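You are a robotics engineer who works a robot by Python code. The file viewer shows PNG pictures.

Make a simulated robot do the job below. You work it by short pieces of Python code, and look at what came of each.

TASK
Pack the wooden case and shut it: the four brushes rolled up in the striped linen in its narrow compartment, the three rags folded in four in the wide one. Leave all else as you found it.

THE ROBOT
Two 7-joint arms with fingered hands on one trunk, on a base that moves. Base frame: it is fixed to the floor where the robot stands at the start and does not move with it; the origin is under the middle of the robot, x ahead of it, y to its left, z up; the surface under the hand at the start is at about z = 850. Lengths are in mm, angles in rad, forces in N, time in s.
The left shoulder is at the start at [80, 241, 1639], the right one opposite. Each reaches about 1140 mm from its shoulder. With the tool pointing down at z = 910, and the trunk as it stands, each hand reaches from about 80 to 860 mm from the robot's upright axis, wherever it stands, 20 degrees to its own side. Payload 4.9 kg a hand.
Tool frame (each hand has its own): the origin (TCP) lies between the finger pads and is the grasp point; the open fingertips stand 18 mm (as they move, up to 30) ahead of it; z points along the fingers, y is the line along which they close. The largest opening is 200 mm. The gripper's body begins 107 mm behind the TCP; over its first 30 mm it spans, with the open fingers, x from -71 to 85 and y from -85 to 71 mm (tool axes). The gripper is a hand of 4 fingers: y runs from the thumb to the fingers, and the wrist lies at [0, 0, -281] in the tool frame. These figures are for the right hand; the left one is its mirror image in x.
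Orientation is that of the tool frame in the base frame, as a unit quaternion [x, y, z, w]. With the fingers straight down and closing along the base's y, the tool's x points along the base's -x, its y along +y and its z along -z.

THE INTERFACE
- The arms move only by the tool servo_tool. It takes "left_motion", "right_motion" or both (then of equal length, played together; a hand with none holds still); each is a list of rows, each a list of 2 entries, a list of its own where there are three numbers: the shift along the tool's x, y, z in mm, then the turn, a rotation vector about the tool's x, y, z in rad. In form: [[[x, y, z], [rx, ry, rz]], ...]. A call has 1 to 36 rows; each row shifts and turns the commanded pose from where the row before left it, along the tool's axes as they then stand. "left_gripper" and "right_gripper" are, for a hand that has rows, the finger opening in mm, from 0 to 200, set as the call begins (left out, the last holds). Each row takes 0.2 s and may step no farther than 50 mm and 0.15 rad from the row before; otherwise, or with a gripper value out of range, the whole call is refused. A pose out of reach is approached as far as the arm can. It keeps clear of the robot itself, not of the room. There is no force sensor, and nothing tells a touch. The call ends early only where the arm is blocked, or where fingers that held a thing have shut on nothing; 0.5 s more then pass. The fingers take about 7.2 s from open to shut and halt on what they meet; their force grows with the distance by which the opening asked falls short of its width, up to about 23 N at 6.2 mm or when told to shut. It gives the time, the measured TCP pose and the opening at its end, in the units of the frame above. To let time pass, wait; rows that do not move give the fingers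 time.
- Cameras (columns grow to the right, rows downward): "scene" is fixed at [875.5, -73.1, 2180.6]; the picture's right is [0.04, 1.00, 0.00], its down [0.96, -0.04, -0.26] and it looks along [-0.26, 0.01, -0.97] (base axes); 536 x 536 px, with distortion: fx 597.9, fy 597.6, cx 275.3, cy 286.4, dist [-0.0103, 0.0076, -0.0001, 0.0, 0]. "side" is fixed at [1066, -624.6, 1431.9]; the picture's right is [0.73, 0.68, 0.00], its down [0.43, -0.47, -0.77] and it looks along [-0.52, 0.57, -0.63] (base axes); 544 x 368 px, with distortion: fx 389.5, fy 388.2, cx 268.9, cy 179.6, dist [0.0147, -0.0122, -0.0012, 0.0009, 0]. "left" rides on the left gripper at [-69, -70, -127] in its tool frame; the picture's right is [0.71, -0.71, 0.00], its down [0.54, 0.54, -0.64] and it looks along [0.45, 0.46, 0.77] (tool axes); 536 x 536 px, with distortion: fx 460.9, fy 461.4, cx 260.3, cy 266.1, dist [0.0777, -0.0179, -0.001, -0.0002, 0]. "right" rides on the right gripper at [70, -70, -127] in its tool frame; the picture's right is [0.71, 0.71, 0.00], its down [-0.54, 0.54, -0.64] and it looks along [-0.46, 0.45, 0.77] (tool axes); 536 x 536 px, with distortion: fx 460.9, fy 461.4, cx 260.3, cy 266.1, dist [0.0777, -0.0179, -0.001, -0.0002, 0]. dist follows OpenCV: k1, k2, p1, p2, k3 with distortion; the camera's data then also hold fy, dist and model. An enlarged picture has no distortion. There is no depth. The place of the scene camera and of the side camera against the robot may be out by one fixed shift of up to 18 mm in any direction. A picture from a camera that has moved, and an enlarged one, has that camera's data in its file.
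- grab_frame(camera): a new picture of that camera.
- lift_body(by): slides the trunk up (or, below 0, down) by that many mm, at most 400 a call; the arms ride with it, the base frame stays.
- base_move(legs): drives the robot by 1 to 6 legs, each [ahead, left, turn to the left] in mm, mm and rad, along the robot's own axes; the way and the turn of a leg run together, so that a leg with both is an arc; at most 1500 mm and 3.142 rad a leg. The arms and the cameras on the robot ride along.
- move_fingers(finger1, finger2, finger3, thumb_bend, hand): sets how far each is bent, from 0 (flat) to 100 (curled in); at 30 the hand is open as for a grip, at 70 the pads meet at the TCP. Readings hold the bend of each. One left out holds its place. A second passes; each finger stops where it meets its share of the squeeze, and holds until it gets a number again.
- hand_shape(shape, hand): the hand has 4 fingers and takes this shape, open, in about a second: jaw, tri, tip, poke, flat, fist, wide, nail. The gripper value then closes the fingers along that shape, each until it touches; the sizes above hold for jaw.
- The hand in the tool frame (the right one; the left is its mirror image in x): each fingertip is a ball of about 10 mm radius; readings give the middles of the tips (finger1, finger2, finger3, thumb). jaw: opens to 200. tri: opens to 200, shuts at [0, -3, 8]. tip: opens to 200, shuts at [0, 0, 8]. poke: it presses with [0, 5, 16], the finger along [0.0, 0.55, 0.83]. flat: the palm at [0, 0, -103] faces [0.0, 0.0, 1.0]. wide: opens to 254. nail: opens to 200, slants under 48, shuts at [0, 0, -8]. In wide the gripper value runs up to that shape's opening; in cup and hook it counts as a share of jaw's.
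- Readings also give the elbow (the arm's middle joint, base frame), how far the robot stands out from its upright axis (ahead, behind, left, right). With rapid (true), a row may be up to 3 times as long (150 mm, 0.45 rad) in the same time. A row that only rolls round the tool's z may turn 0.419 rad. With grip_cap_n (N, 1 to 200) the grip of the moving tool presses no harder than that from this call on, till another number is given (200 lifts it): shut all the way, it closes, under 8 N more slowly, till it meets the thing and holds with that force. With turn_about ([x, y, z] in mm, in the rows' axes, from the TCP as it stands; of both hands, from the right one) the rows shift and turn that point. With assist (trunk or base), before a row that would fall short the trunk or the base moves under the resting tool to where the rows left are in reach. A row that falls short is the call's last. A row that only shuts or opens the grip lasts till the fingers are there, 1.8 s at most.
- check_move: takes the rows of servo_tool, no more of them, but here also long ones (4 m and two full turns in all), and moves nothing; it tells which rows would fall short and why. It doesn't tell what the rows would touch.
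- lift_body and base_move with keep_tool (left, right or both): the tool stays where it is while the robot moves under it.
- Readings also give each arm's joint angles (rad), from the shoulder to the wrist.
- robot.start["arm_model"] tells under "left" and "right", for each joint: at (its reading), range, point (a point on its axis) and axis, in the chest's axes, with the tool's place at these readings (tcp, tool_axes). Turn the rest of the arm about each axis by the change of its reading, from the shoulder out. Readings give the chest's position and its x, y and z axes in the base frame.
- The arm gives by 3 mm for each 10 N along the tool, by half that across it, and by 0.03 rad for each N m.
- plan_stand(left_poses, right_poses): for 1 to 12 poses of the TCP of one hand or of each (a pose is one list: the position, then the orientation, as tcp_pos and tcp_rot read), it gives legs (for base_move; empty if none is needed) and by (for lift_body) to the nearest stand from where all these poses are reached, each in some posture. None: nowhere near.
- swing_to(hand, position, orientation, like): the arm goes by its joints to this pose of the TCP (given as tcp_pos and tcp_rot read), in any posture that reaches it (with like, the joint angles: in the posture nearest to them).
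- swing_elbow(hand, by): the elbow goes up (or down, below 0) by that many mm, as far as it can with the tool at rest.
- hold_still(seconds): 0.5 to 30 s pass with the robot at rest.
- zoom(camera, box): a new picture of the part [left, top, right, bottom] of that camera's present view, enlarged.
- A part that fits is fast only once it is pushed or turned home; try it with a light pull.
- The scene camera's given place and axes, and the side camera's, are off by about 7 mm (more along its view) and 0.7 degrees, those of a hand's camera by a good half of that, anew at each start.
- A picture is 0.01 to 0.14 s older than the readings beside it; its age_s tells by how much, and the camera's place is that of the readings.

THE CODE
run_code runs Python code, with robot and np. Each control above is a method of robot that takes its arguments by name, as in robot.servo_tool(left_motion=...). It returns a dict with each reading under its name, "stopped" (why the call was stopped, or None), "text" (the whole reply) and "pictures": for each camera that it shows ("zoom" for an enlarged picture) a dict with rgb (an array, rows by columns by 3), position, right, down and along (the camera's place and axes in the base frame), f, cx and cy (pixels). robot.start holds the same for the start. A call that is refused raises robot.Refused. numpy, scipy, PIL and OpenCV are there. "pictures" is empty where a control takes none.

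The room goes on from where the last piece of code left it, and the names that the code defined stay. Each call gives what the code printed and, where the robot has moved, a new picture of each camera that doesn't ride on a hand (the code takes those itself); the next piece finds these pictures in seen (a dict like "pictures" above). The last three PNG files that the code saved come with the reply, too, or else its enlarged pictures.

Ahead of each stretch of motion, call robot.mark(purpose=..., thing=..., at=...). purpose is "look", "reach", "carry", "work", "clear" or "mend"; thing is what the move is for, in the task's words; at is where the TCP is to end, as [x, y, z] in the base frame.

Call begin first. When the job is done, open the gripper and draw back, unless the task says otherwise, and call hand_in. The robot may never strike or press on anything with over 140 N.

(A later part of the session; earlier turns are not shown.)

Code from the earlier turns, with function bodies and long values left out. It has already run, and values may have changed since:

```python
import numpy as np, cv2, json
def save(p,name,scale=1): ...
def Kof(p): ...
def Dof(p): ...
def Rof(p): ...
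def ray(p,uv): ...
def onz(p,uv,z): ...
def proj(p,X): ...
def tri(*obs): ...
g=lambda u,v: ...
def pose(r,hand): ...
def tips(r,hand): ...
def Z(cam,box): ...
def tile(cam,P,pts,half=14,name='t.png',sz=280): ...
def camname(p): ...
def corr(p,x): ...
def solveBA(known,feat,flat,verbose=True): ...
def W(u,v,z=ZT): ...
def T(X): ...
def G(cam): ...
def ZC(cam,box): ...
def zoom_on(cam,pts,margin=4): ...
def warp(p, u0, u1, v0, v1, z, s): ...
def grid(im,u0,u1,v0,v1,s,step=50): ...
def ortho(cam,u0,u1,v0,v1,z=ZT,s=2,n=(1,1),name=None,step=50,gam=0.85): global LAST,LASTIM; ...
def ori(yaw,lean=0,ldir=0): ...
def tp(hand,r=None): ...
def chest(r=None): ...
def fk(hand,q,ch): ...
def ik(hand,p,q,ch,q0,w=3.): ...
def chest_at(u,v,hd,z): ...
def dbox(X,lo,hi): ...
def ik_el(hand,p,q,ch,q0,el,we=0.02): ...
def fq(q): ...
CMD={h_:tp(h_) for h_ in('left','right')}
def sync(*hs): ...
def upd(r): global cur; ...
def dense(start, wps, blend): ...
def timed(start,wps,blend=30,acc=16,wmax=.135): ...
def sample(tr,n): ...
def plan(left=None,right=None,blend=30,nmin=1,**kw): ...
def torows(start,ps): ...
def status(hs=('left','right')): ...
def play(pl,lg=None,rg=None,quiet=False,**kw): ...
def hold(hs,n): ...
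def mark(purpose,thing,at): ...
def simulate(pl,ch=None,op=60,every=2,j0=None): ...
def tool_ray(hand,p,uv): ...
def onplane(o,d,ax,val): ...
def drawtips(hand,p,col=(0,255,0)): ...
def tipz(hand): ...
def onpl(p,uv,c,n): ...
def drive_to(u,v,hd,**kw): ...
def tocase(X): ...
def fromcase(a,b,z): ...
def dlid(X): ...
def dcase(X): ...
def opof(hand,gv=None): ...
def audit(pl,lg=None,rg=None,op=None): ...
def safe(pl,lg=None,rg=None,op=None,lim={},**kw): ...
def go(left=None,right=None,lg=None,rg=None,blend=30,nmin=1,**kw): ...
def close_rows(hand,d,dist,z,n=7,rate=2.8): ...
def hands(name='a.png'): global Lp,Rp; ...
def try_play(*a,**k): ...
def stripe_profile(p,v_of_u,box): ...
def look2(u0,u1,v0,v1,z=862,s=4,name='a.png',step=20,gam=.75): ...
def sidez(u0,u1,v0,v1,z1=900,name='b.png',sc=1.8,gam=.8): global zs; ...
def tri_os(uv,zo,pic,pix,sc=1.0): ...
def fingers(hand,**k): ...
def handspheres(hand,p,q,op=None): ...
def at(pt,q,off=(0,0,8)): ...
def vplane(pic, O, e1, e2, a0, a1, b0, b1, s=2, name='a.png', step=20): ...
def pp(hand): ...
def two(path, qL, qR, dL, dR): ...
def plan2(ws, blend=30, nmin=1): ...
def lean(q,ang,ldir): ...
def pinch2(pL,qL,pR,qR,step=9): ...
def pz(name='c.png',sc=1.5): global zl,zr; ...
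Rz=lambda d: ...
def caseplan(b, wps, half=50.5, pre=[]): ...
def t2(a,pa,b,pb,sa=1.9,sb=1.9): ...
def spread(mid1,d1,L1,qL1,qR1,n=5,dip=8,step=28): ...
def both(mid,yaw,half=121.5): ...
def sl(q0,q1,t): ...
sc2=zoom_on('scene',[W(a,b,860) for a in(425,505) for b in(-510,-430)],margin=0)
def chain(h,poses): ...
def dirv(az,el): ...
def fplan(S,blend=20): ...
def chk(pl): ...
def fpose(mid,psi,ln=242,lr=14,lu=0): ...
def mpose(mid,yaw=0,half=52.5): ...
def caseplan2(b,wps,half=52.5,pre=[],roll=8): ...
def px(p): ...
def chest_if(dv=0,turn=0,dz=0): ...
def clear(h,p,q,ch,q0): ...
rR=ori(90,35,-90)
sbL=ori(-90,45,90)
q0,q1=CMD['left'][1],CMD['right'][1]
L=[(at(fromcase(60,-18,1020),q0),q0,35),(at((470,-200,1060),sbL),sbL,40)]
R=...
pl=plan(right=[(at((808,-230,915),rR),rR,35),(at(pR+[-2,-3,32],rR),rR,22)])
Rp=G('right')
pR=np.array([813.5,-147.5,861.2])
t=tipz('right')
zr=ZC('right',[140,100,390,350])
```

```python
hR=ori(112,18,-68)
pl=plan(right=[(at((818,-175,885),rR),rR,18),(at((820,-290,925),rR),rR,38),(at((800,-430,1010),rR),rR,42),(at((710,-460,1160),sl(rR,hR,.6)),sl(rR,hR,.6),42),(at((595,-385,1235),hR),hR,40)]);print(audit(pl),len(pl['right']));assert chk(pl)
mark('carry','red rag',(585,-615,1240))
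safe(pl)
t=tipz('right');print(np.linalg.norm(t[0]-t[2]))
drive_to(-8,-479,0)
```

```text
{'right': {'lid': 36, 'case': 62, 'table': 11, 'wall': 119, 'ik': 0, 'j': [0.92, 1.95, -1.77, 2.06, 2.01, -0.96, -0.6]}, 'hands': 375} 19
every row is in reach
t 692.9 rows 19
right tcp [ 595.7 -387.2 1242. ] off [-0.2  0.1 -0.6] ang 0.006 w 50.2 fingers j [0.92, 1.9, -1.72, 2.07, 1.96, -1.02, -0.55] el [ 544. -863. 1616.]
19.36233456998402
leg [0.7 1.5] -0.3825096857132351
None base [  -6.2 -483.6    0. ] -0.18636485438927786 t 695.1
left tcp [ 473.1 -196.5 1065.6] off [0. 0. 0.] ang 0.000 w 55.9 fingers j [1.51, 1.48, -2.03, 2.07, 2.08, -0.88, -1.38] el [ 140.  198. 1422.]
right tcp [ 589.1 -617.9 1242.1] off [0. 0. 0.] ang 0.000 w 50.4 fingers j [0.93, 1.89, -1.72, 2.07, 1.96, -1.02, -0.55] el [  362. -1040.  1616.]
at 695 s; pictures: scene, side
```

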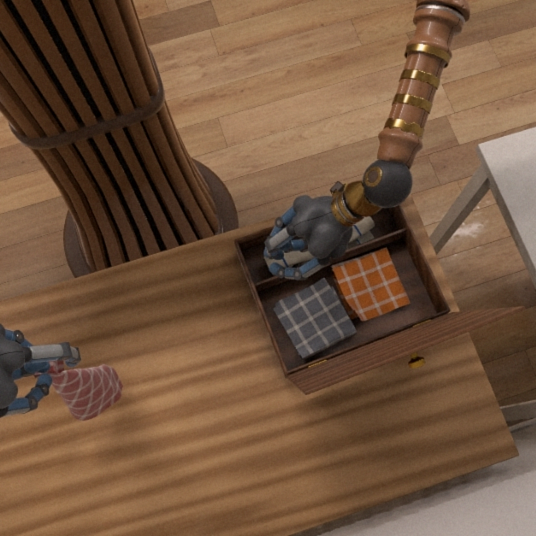

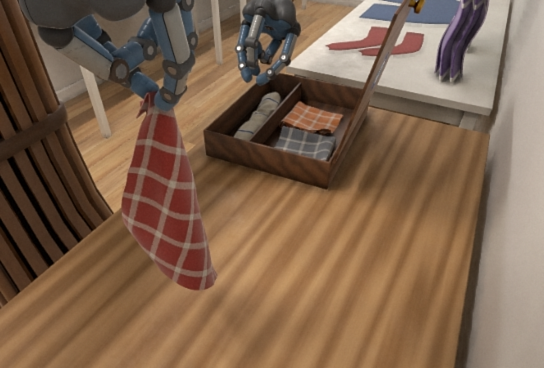

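```python
p=pp('right');print(p)
zs=zoom_on('side',[W(p[0]+a,p[1]+b,c) for a in(-90,90) for b in(-90,90) for c in(880,1240)],margin=0);s1=zs;save((255*(zs['rgb']/255.)**.6).astype(np.uint8),'s.png',1.9)
sc1=zoom_on('scene',[W(p[0]+a,p[1]+b,c) for a in(-110,110) for b in(-90,130) for c in(900,1100)],margin=0);save((255*(sc1['rgb']/255.)**.55).astype(np.uint8),'z.png',1.9)
hands('h.png')
```

```text
[ 591.8 -618.6 1235. ]
at 697 s; pictures: s.png, z.png, h.png
```

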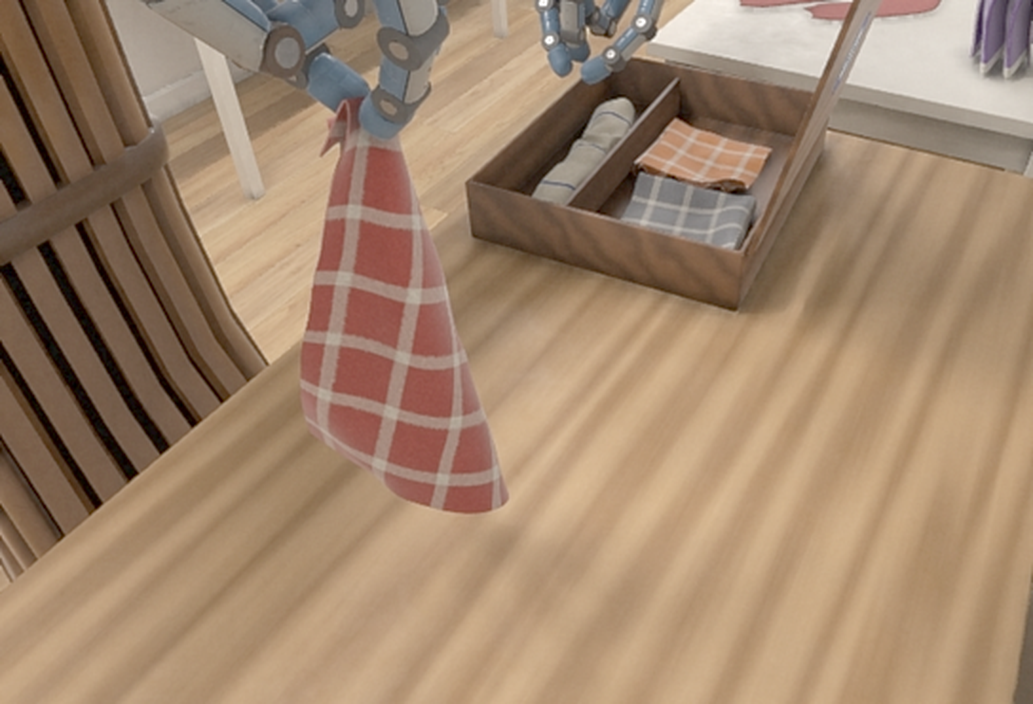

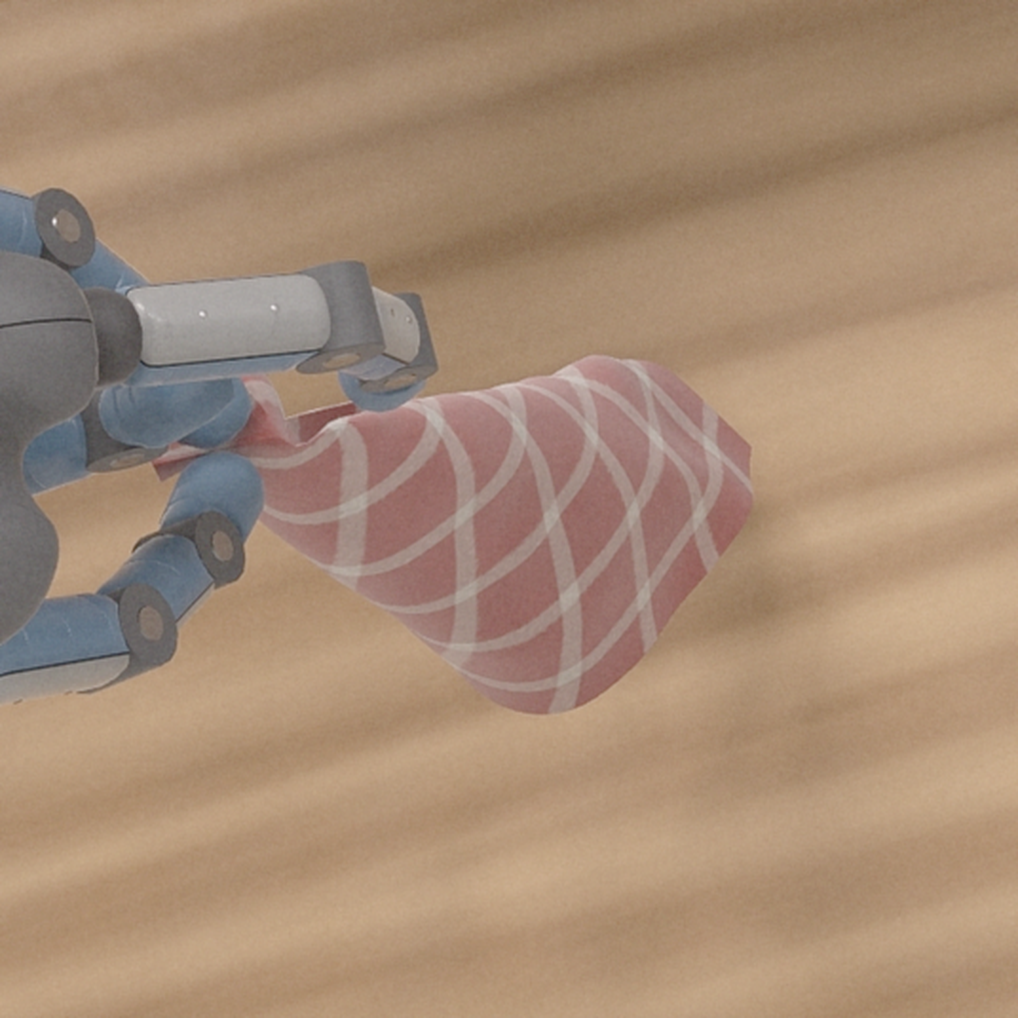

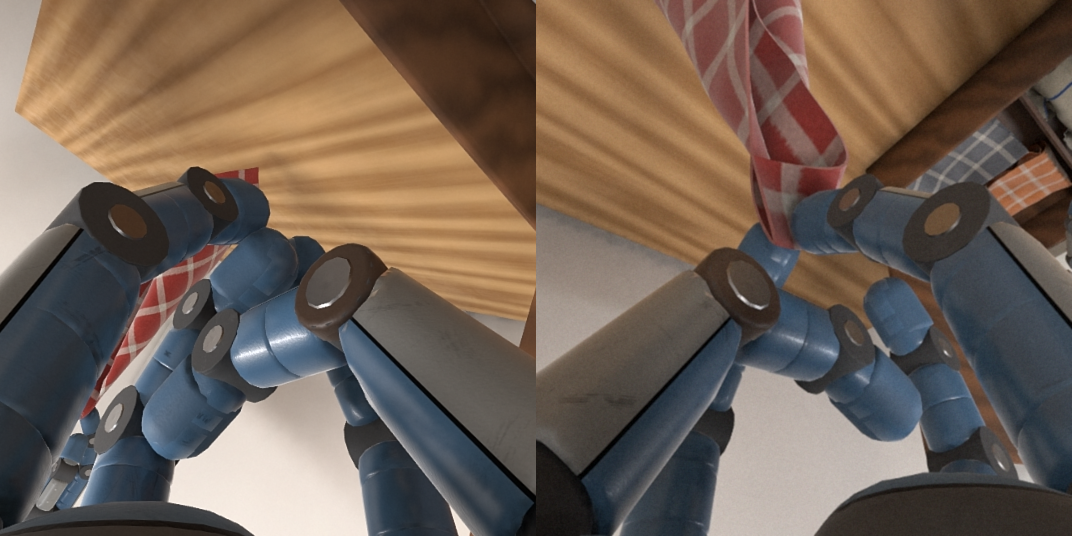

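```python
hR2=ori(0,12,-90);sL=ori(-60,65,120)
pl=plan2(dict(left=[(at((500,-300,1030),sl(CMD['left'][1],sL,.6)),sl(CMD['left'][1],sL,.6),30),(at((505,-405,1000),sL),sL,25)],right=[(at((585,-575,1237),sl(CMD['right'][1],hR2,.55)),sl(CMD['right'][1],hR2,.55),25),(at((580,-545,1237),hR2),hR2,20)]));print(audit(pl),len(pl['left']));assert chk(pl)
mark('reach','red rag',(505,-400,1003))
safe(pl)
fingers('left',finger1=61,finger3=61)
```

```text
{'left': {'lid': 147, 'case': 66, 'table': 124, 'wall': 452, 'ik': 0, 'j': [1.13, 1.4, -2.49, 2.19, 2.03, 0.33, -1.07]}, 'right': {'lid': 301, 'case': 423, 'table': 374, 'wall': 340, 'ik': 0, 'j': [0.66, 2.15, -1.93, 2.04, 2.11, -0.85, 1.09]}, 'hands': 223} 15
every row is in reach
t 705.0 rows 15
left tcp [ 501.  -398.1 1003.1] off [-0.4  0.6 -0.3] ang 0.005 w 55.9 fingers j [1.1, 1.43, -2.52, 2.2, 1.99, 0.38, -1.02] el [ 297.  136. 1384.]
right tcp [ 580.1 -546.6 1244.1] off [ 0.1  0.1 -0.7] ang 0.008 w 50.4 fingers j [0.74, 1.88, -1.69, 2.06, 1.86, -1.13, 1.25] el [ 419. -980. 1611.]
left 706.3 [[-27.2, -0.1, 8.8], [0.5, -3.0, -11.0], [33.5, -0.3, 7.4], [-0.3, 33.1, -53.2]] [63.0, 79.0, 61.0, 100.0] None
at 706 s; pictures: scene, side
```

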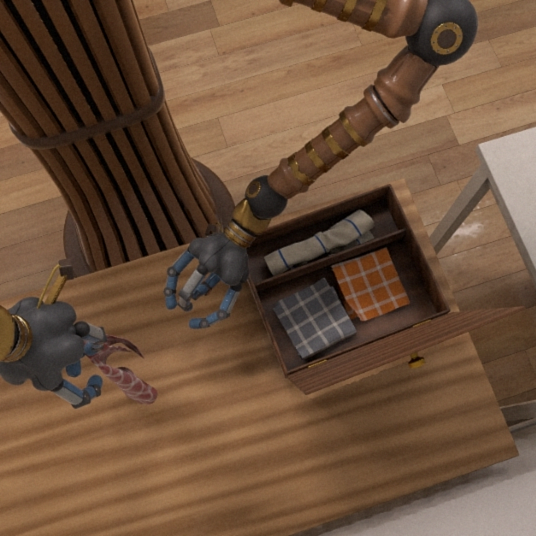

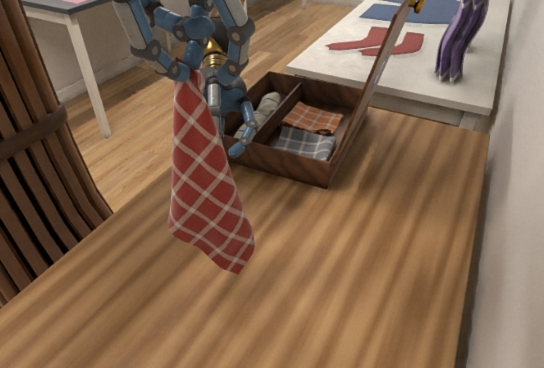

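```python
p=pp('right');print(p)
zs=zoom_on('side',[W(p[0]+a,p[1]+b,c) for a in(-80,80) for b in(-80,80) for c in(880,1130)],margin=0);s1=zs;save((255*(zs['rgb']/255.)**.6).astype(np.uint8),'s.png',1.9)
sc1=zoom_on('scene',[W(p[0]+a,p[1]+b,c) for a in(-110,110) for b in(-90,130) for c in(900,1100)],margin=0);save((255*(sc1['rgb']/255.)**.55).astype(np.uint8),'z.png',1.9)
Lp=G('left');save((255*(Lp['rgb']/255.)**.6).astype(np.uint8),'l.png',1.9)
```

```text
[ 577.  -547.7 1237.3]
at 707 s; pictures: s.png, z.png, l.png
```

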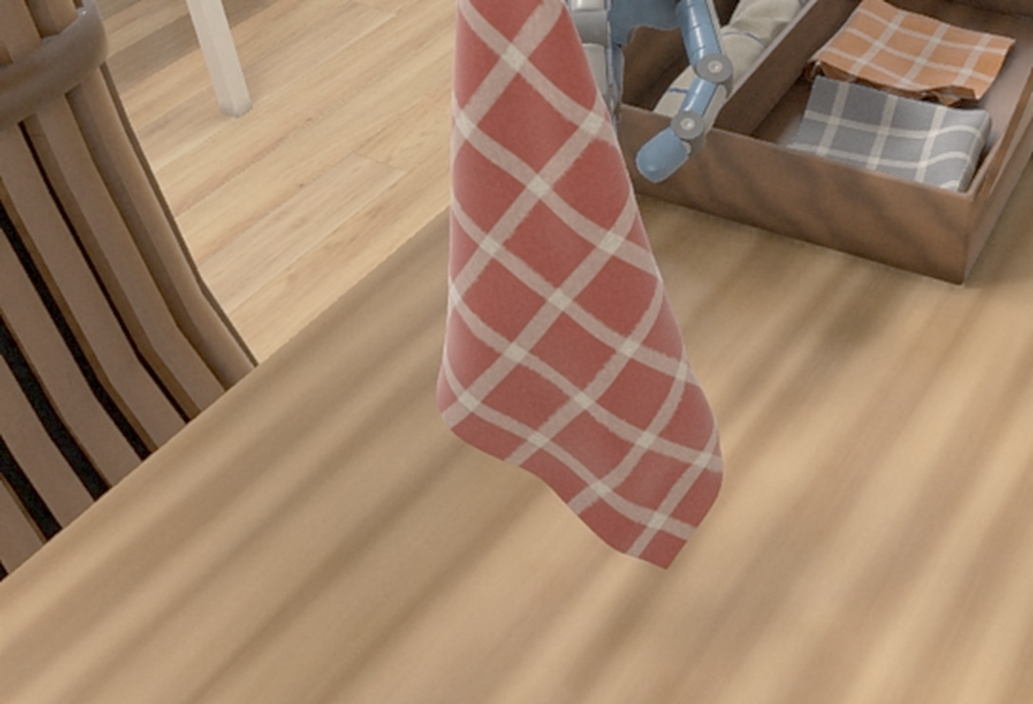

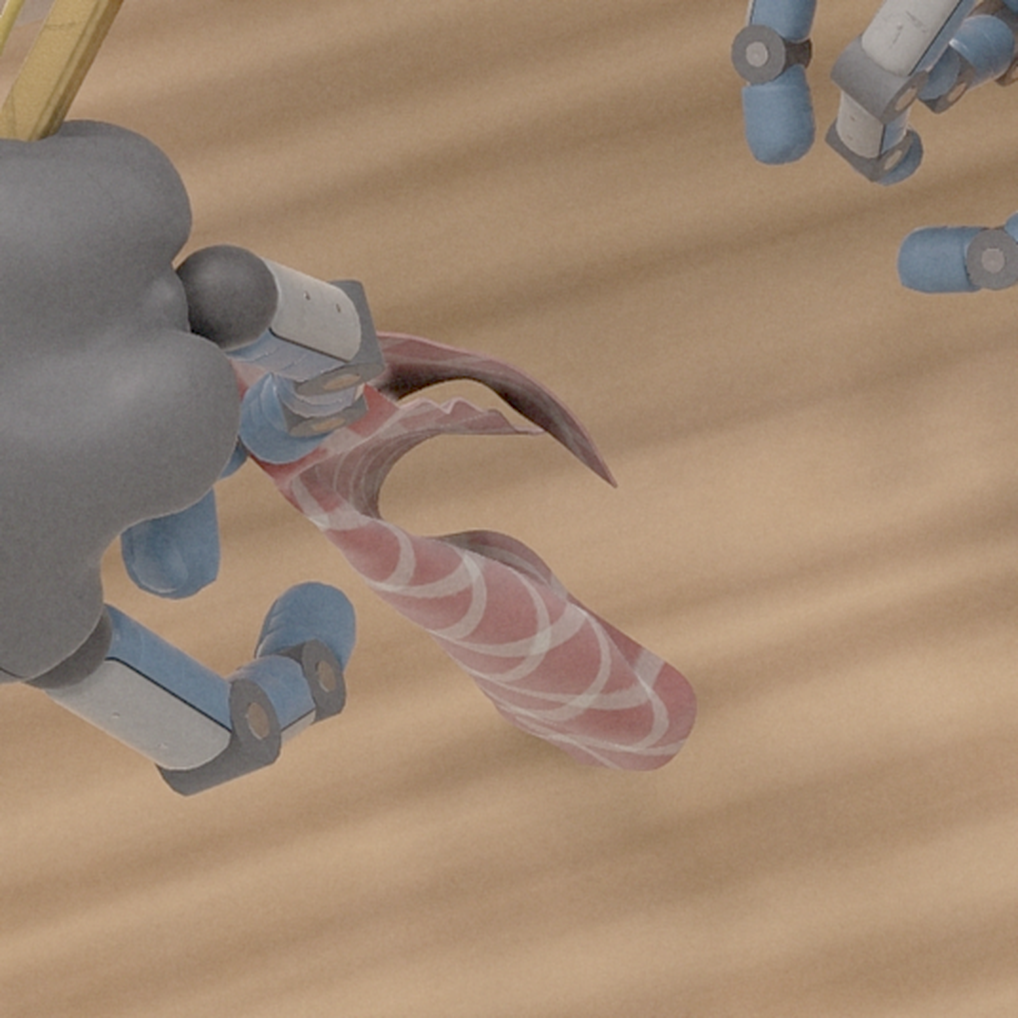

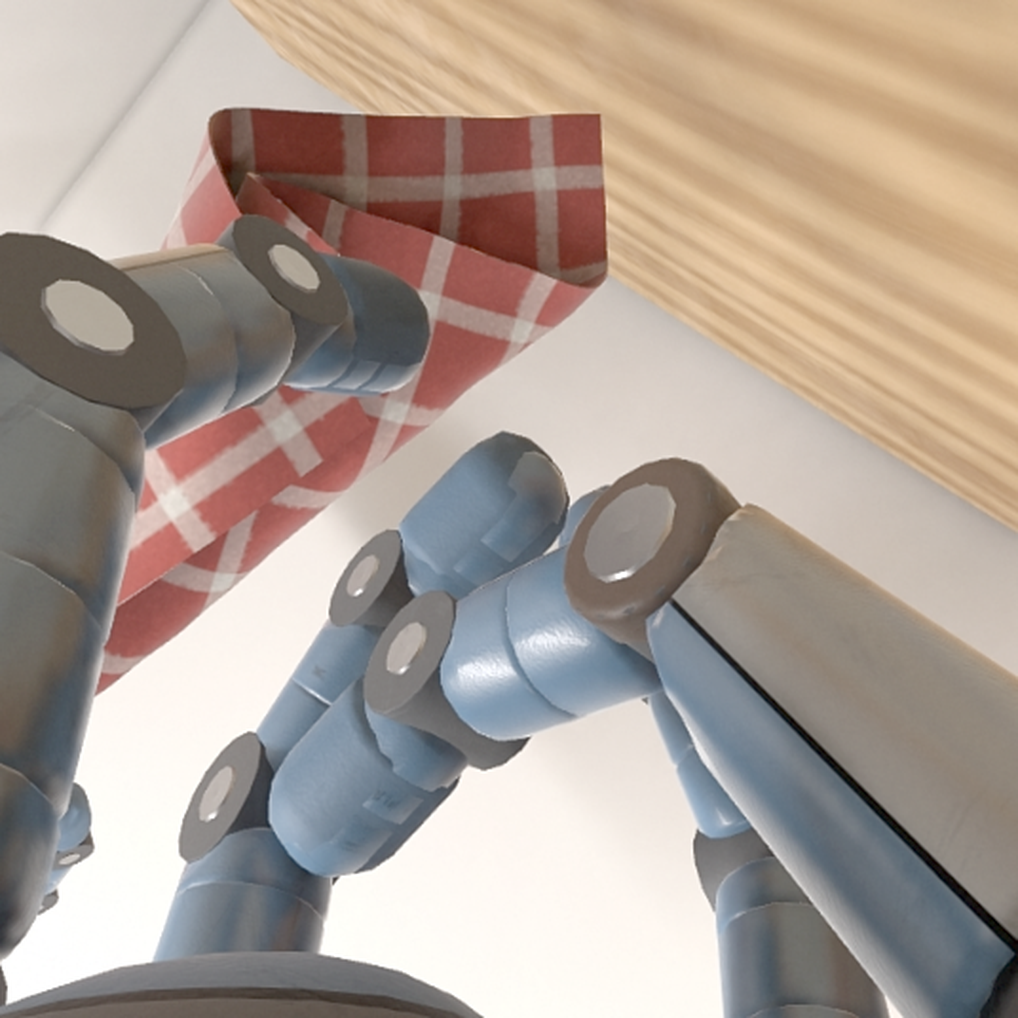

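```python
for z in(950,965,980): print(z,T(onz(sc1,(617/1.9,488/1.9),z)),T(onz(sc1,(520/1.9,378/1.9),z-15)),T(onz(sc1,(440/1.9,385/1.9),z-25)))
print('inner corner',t2(sc1,(541,432),Lp,(248,175)))
print('bottom',t2(s1,(667,569),Lp,(601,114)))
zl=ZC('left',[40,80,270,310]);save((255*(zl['rgb']/255.)**.6).astype(np.uint8),'l.png',1.8)
```

```text
950 [ 560.3 -509.9  950. ] [ 511.2 -533.2  935. ] [ 502.4 -561.1  925. ]
965 [ 563.4 -507.4  965. ] [ 514.9 -530.5  950. ] [ 506.1 -558.1  940. ]
980 [ 566.5 -504.9  980. ] [ 518.5 -527.8  965. ] [ 509.9 -555.1  955. ]
inner corner (array([ 530.1, -530.5,  986.6]), [14.7, 14.7])
bottom (array([ 632.1, -556.8,  882.8]), [0.1, 0.1])
at 707 s; pictures: l.png
```

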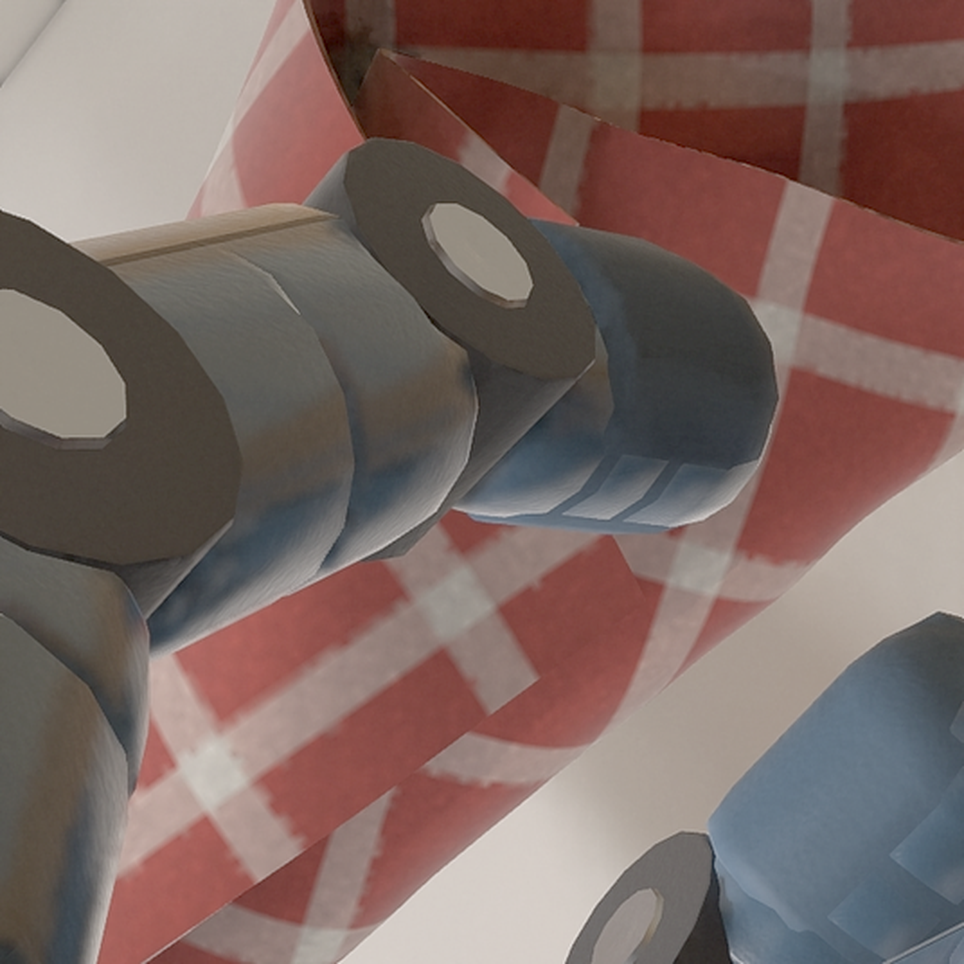

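```python
print('R3',t2(sc1,(617,488),zl,(643,598),1.9,1.8))
o_,d_=ray(zl,(455/1.8,607/1.8));print(T(o_))
for nm,pxl in(('cross1',(455,607)),('cross2',(213,772)),('edge1',(515,697)),('edge2',(285,867))):
    o_,d_=ray(zl,(pxl[0]/1.8,pxl[1]/1.8));print(nm,[T(o_+d_*s).round().tolist() for s in(200,215,230,245)])
```

```text
R3 (array([ 575.9, -497.6, 1025.1]), [0.0, 0.0])
[ 369.1 -308.   995.9]
cross1 [[505.0, -451.0, 1029.0], [515.0, -462.0, 1031.0], [525.0, -473.0, 1034.0], [535.0, -483.0, 1036.0]]
cross2 [[495.0, -452.0, 1055.0], [504.0, -463.0, 1059.0], [514.0, -474.0, 1064.0], [523.0, -484.0, 1068.0]]
edge1 [[512.0, -444.0, 1032.0], [522.0, -454.0, 1035.0], [533.0, -464.0, 1038.0], [544.0, -474.0, 1040.0]]
edge2 [[502.0, -444.0, 1058.0], [512.0, -454.0, 1063.0], [522.0, -464.0, 1067.0], [532.0, -474.0, 1072.0]]
at 707 s; pictures: none, as the robot has not moved
```

```python
hR3=ori(60,12,-70);sL2=ori(-72,72,108)
pl=plan2(dict(left=[(at((508,-440,1045),sL2),sL2,20)],right=[(at((580,-545,1237),hR3),hR3,20)]));print(audit(pl),len(pl['left']));assert chk(pl)
mark('reach','red rag',(530,-525,1040))
safe(pl)
fingers('left',finger1=64,finger3=64)
```

```text
{'left': {'lid': 164, 'case': 70, 'table': 125, 'wall': 438, 'ik': 0, 'j': [0.98, 1.5, -2.48, 2.12, 1.32, 0.4, -0.32]}, 'right': {'lid': 273, 'case': 402, 'table': 374, 'wall': 340, 'ik': 0, 'j': [0.72, 1.75, -1.61, 1.98, 1.86, -1.29, 0.18]}, 'hands': 170} 11
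every row is in reach
t 709.4 rows 11
left tcp [ 505.6 -432.1 1047.8] off [-0.1  0.7  0.3] ang 0.007 w 61.9 fingers j [1.03, 1.48, -2.45, 2.13, 1.24, 0.34, -0.28] el [ 325.  124. 1405.]
right tcp [ 580.4 -546.7 1244.1] off [-0.2 -0.1 -0.7] ang 0.002 w 50.8 fingers j [0.72, 1.75, -1.6, 2.0, 1.84, -1.3, 0.2] el [ 434. -983. 1557.]
left 710.8 [[-24.2, 1.2, 7.1], [0.5, -3.0, -11.0], [24.8, 0.2, 7.1], [-0.3, 33.1, -53.2]] [64.0, 79.0, 64.0, 100.0] None
at 711 s; pictures: scene, side
```

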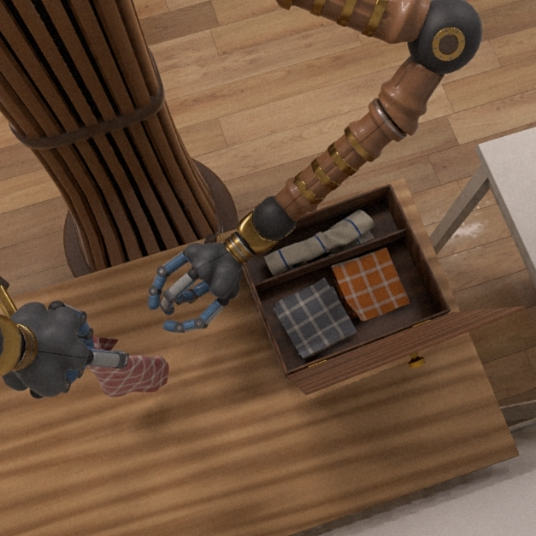

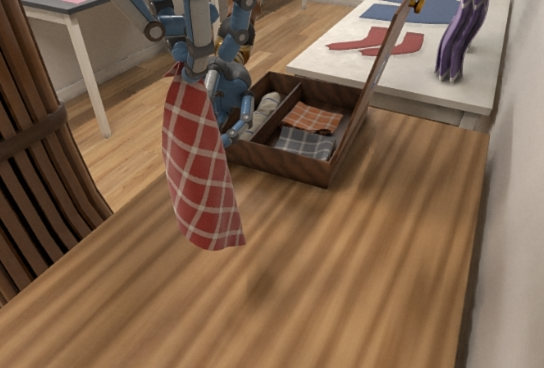

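```python
p=pp('right');print(p)
zs=zoom_on('side',[W(p[0]+a,p[1]+b,c) for a in(-80,50) for b in(-50,80) for c in(960,1120)],margin=0);s1=zs;save((255*(zs['rgb']/255.)**.6).astype(np.uint8),'s.png',1.9)
sc1=zoom_on('scene',[W(p[0]+a,p[1]+b,c) for a in(-110,90) for b in(-70,130) for c in(950,1100)],margin=0);save((255*(sc1['rgb']/255.)**.55).astype(np.uint8),'z.png',1.9)
Lp=G('left');save((255*(Lp['rgb']/255.)**.6).astype(np.uint8),'l.png',1.9)
```

```text
[ 581.6 -548.5 1237.4]
at 712 s; pictures: s.png, z.png, l.png
```

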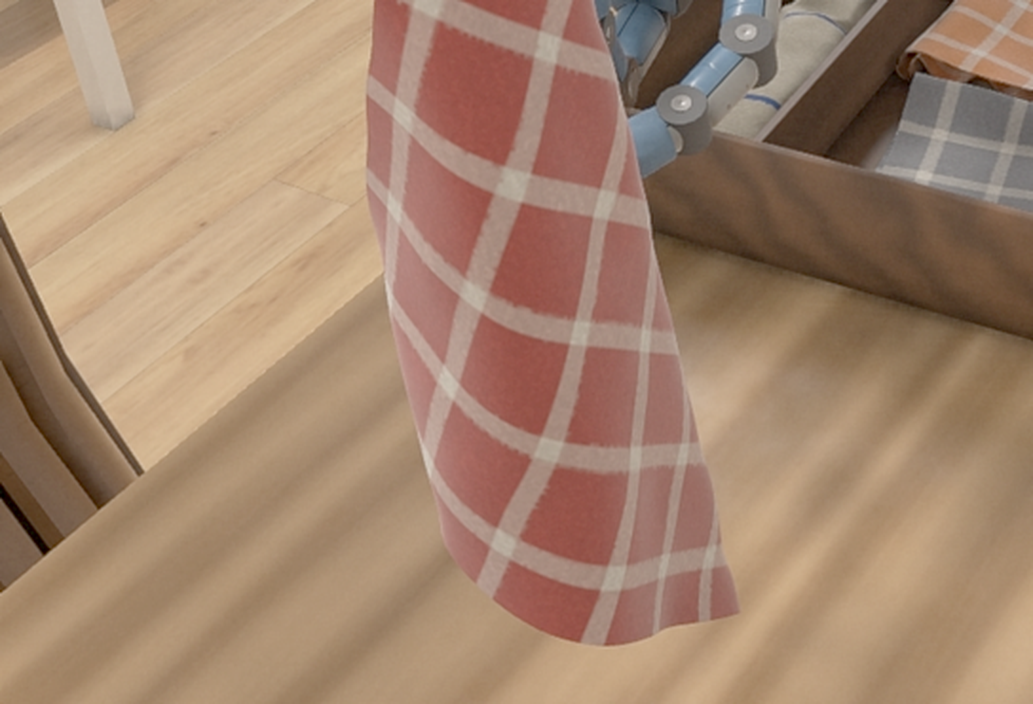

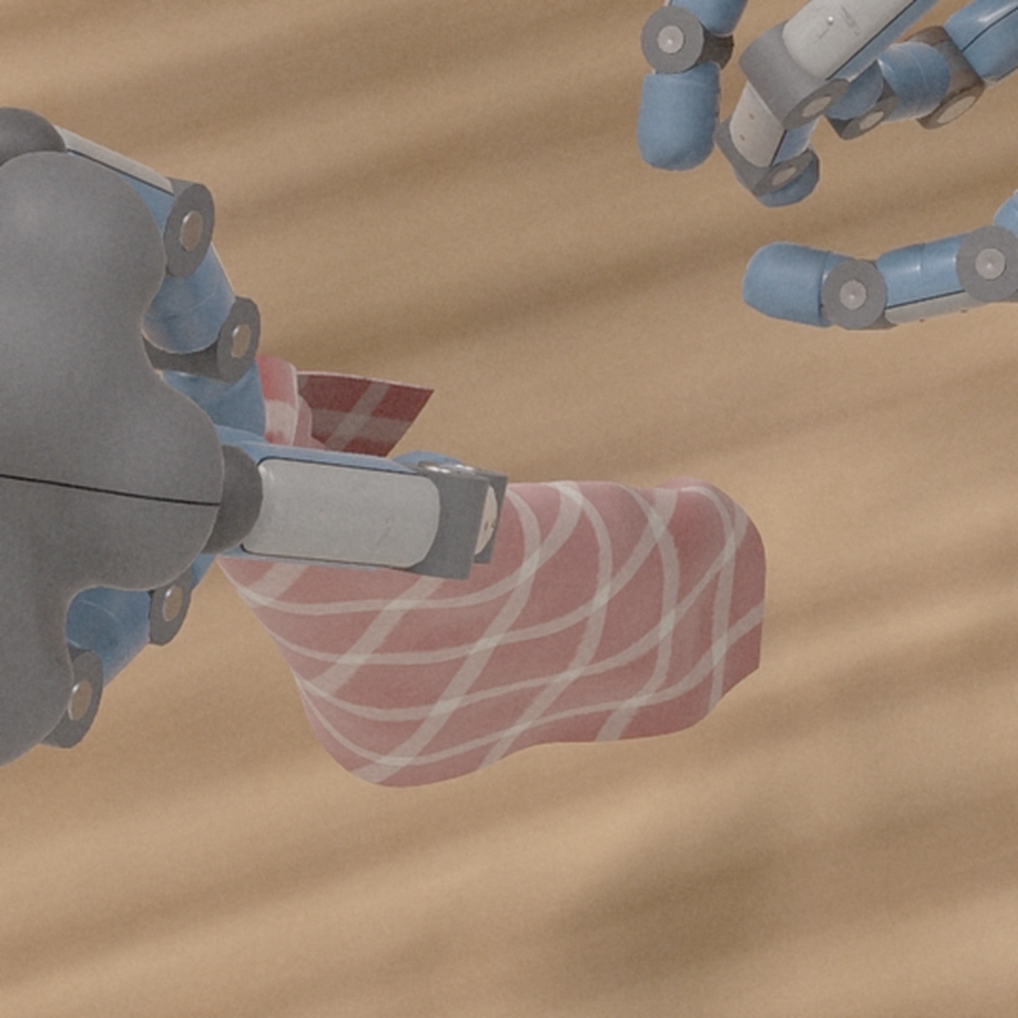

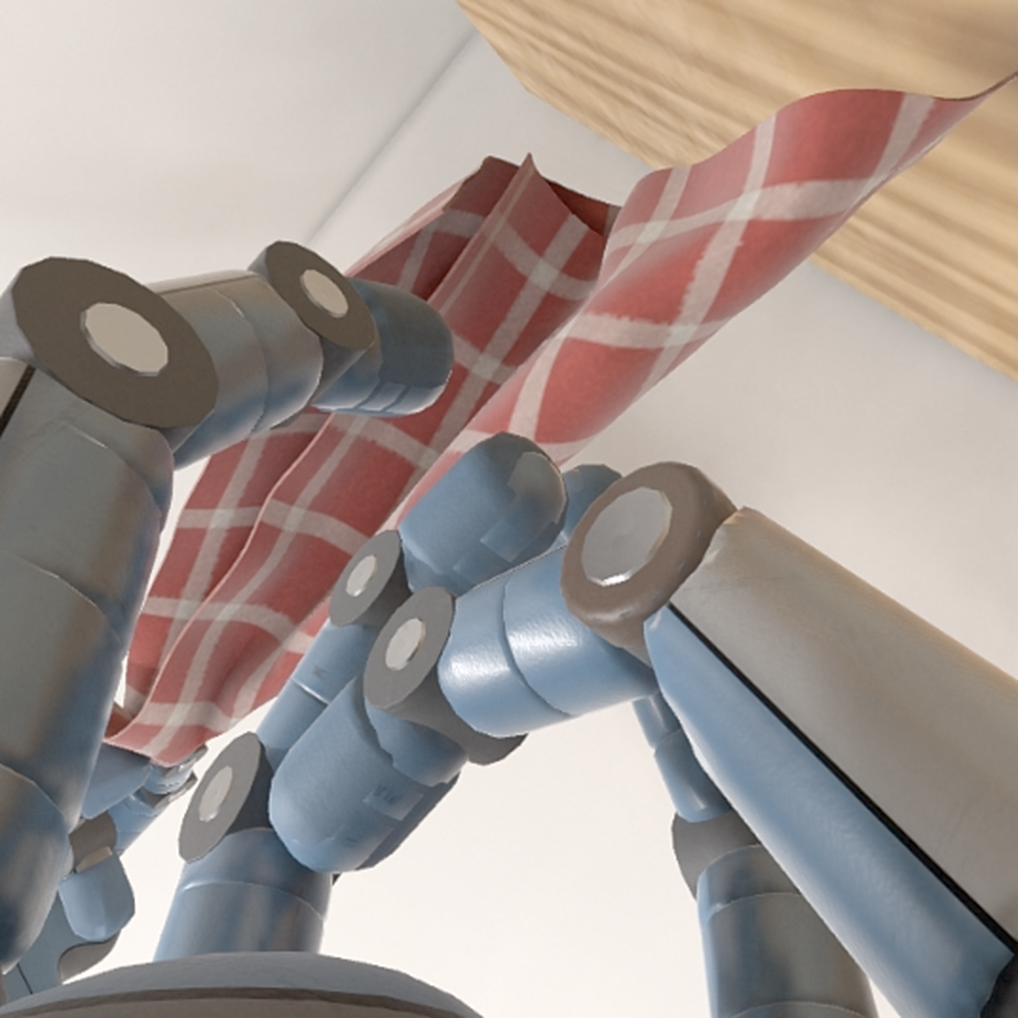

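```python
def proj(p,X):
    X=np.array(X,float);d=X-np.array(p['position']);x,y,z=d@np.array(p['right']),d@np.array(p['down']),d@np.array(p['along'])
    x,y=x/z,y/z
    if p.get('dist') is not None:
        k1,k2,p1,p2,k3=p['dist'];r2=x*x+y*y;k=1+k1*r2+k2*r2*r2;x,y=x*k+2*p1*x*y+p2*(r2+2*x*x),y*k+p1*(r2+2*y*y)+2*p2*x*y
    return np.array([p['cx']+p['f']*x,p['cy']+p.get('fy',p['f'])*y])
for z in(960,975,990,1005,1020,1035):
    X=onz(sc1,(433/1.9,389/1.9),z);print(z,T(X),(proj(Lp,X)*1.9).round())
o_,d_=ray(Lp,(529/1.9,155/1.9));print([T(o_+d_*s).round().tolist() for s in(220,240,260,280,300,320)])
zl=ZC('left',[40,50,340,350]);save((255*(zl['rgb']/255.)**.55).astype(np.uint8),'l.png',1.9)
Rp=G('right');save((255*(Rp['rgb']/255.)**.55).astype(np.uint8),'r.png',1.9)
sc2=zoom_on('scene',[W(a,b,1020) for a in(500,600) for b in(-590,-490)],margin=0);save((255*(sc2['rgb']/255.)**.55).astype(np.uint8),'z.png',1.6)
```

```text
960 [ 508.5 -548.1  960. ] [544. -42.]
975 [ 512.3 -545.1  975. ] [518.  24.]
990 [ 516.  -542.2  990. ] [492.  87.]
1005 [ 519.8 -539.2 1005. ] [468. 147.]
1020 [ 523.6 -536.2 1020. ] [444. 205.]
1035 [ 527.3 -533.3 1035. ] [421. 261.]
[[513.0, -503.0, 999.0], [523.0, -520.0, 997.0], [534.0, -537.0, 995.0], [545.0, -554.0, 993.0], [555.0, -571.0, 990.0], [566.0, -587.0, 988.0]]
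Traceback (most recent call last):
  File "code237", line 12, in <module>
    sc2=zoom_on('scene',[W(a,b,1020) for a in(500,600) for b in(-590,-490)],margin=0);save((255*(sc2['rgb']/255.)**.55).astype(np.uint8),'z.png',1.6)
  File "code7", line 14, in zoom_on
    a=np.maximum(np.floor(uv.min(0)-margin),0);b=np.minimum(np.ceil(uv.max(0)+margin),[Wd,H])
                                                 ~~~~~~~~~~^^^^^^^^^^^^^^^^^^^^^^^^^^^^^^^^^^
ValueError: operands could not be broadcast together with shapes (4,) (2,)
at 712 s; pictures: l.png, r.png
```

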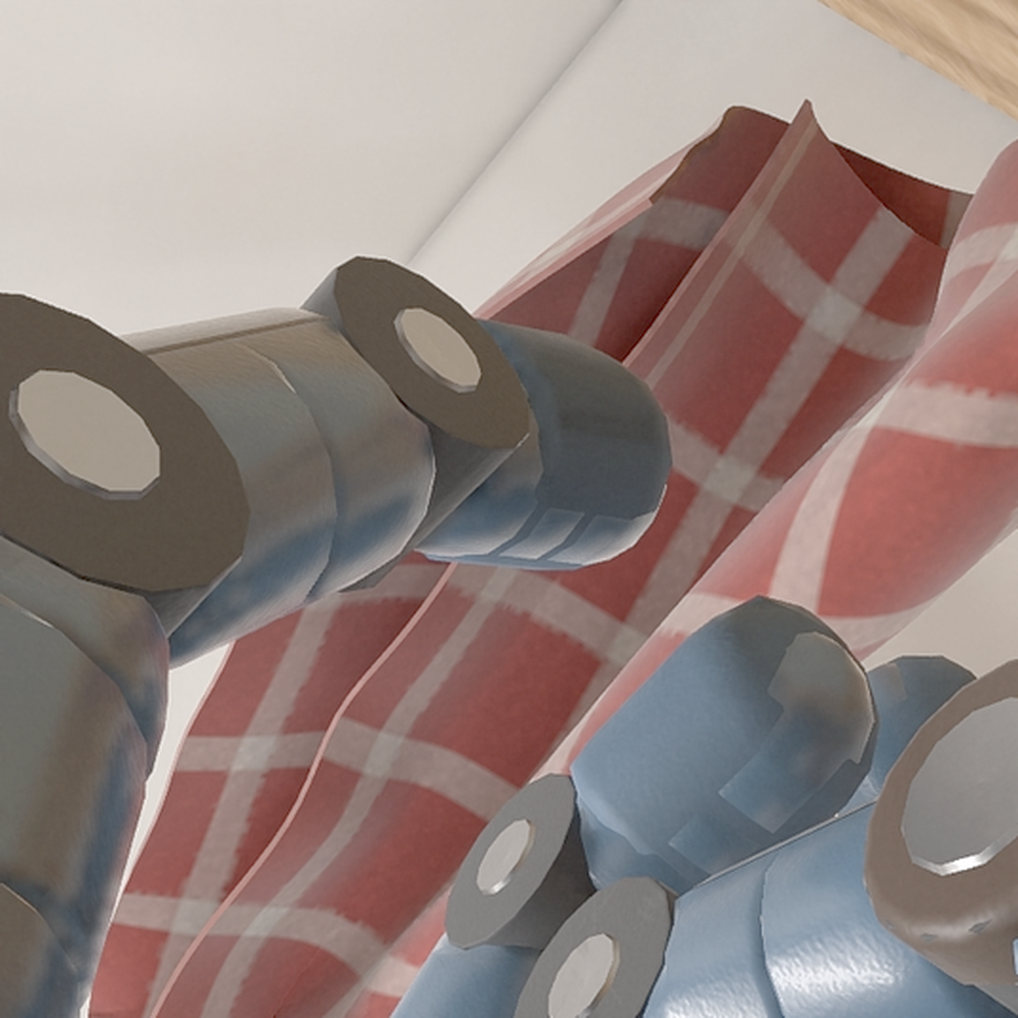

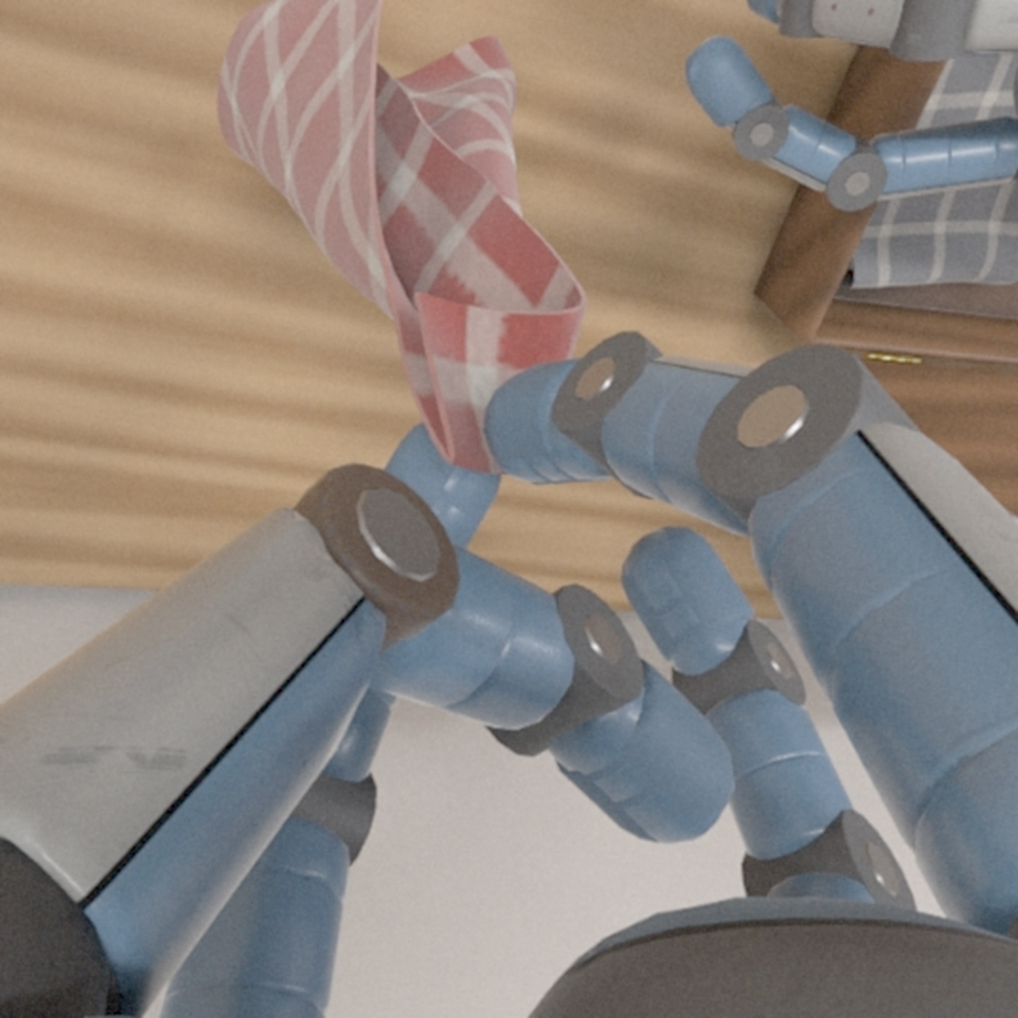

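```python
import linecache,re
myproj=proj
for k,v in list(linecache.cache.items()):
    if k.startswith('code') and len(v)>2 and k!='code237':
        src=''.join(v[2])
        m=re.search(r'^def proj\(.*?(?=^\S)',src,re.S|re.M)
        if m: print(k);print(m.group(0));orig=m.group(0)
exec(orig)
sc2=zoom_on('scene',[W(a,b,1020) for a in(500,600) for b in(-590,-490)],margin=0);save((255*(sc2['rgb']/255.)**.55).astype(np.uint8),'z.png',1.6)
zl=ZC('left',[40,50,340,350]);save((255*(zl['rgb']/255.)**.55).astype(np.uint8),'l.png',1.9)
sL3=ori(-38,72,142);tgt=np.array([531.5,-549,1032.]);zt=sL3.apply([0,0,1])
pl=plan(left=[(at(tgt-48*zt,sL3),sL3,25),(at(tgt,sL3),sL3,12)]);print(audit(pl));chk(pl)
```

```text
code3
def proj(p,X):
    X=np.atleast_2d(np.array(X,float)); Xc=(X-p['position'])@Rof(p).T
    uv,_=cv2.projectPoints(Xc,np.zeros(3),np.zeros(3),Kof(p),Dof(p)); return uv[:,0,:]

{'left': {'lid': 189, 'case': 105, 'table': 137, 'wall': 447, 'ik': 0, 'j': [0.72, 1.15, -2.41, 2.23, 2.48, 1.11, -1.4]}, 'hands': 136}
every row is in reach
at 712 s; pictures: scene, side, z.png, l.png
```

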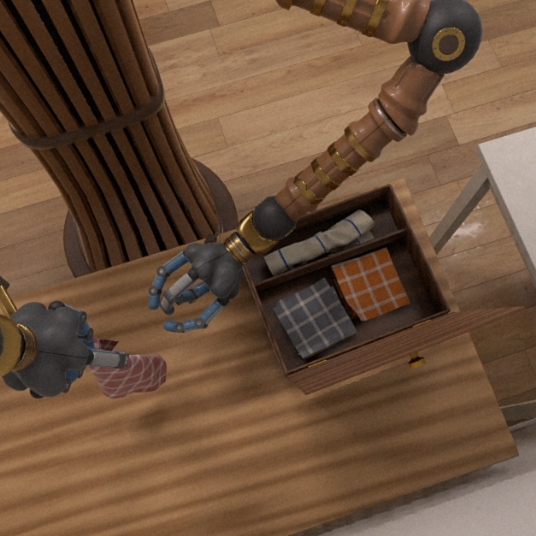

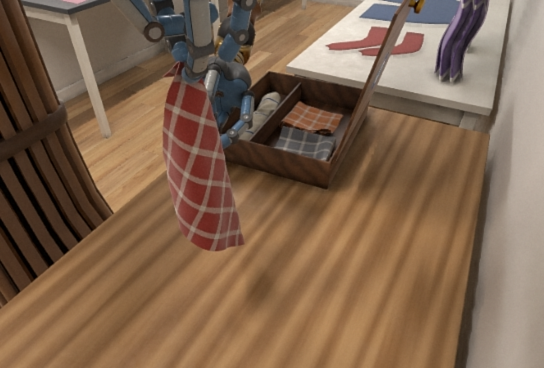

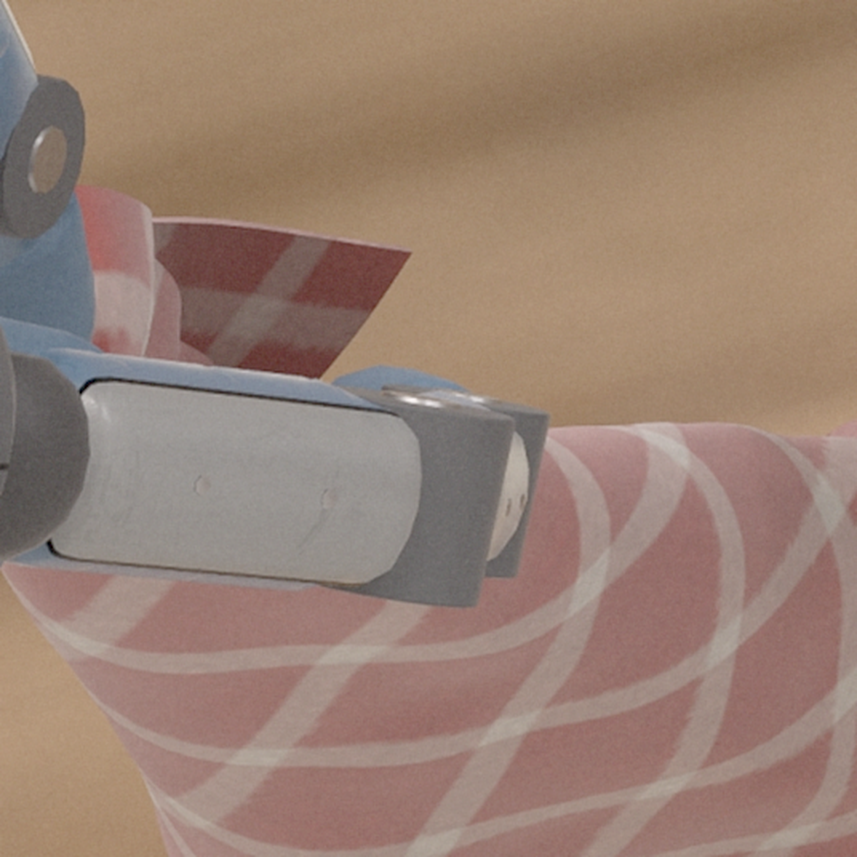

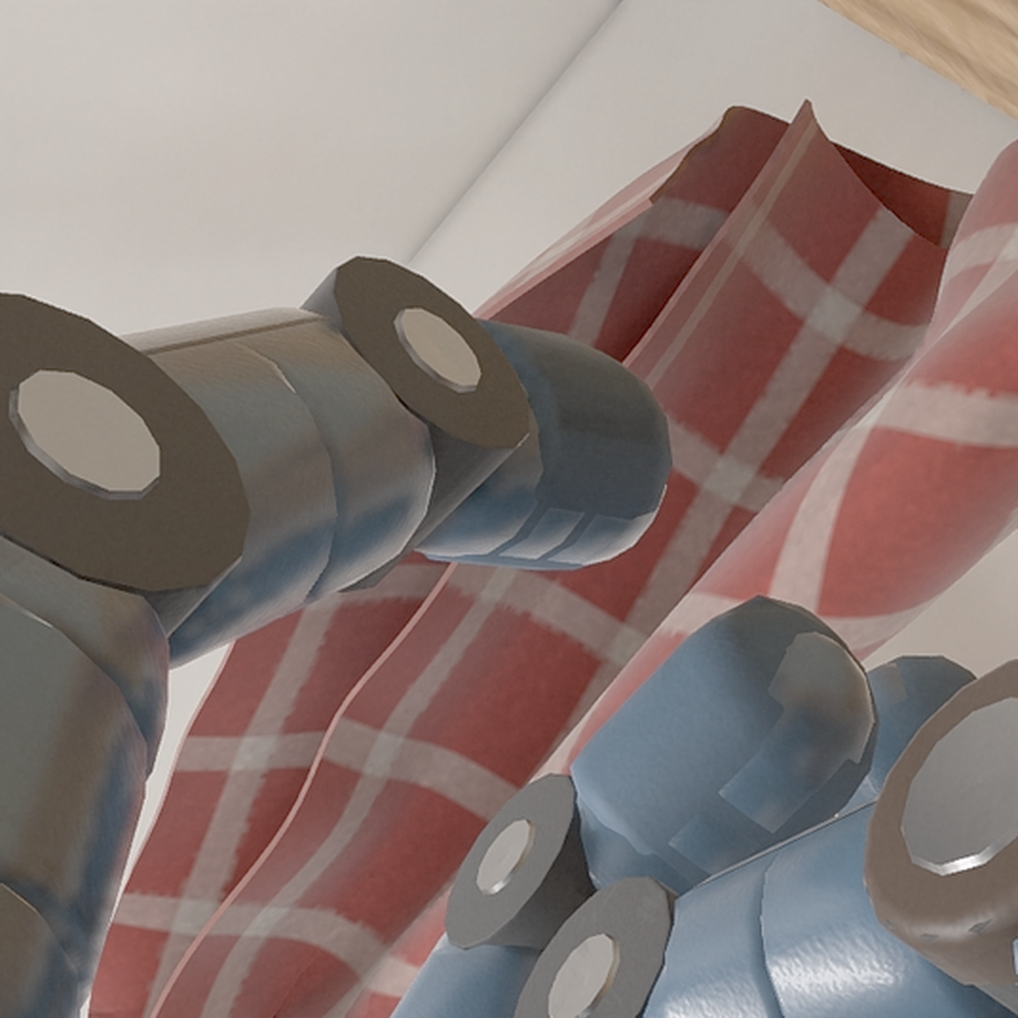

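```python
mark('reach','red rag',at(tgt,sL3))
go(left=[(at(tgt-48*zt,sL3),sL3,22)])
zl=ZC('left',[100,60,380,340]);save((255*(zl['rgb']/255.)**.55).astype(np.uint8),'l.png',1.9)
sc2=zoom_on('scene',[W(a,b,1020) for a in(460,600) for b in(-600,-470)],margin=0);save((255*(sc2['rgb']/255.)**.55).astype(np.uint8),'z.png',1.6)
```

```text
t 714.5 rows 7
left tcp [ 488.6 -516.1 1048.7] off [-1.   0.1 -0.6] ang 0.002 w 58.8 fingers j [0.88, 1.12, -2.49, 2.34, 2.41, 1.1, -1.49] el [ 343.   40. 1255.]
at 715 s; pictures: scene, side, l.png, z.png
```

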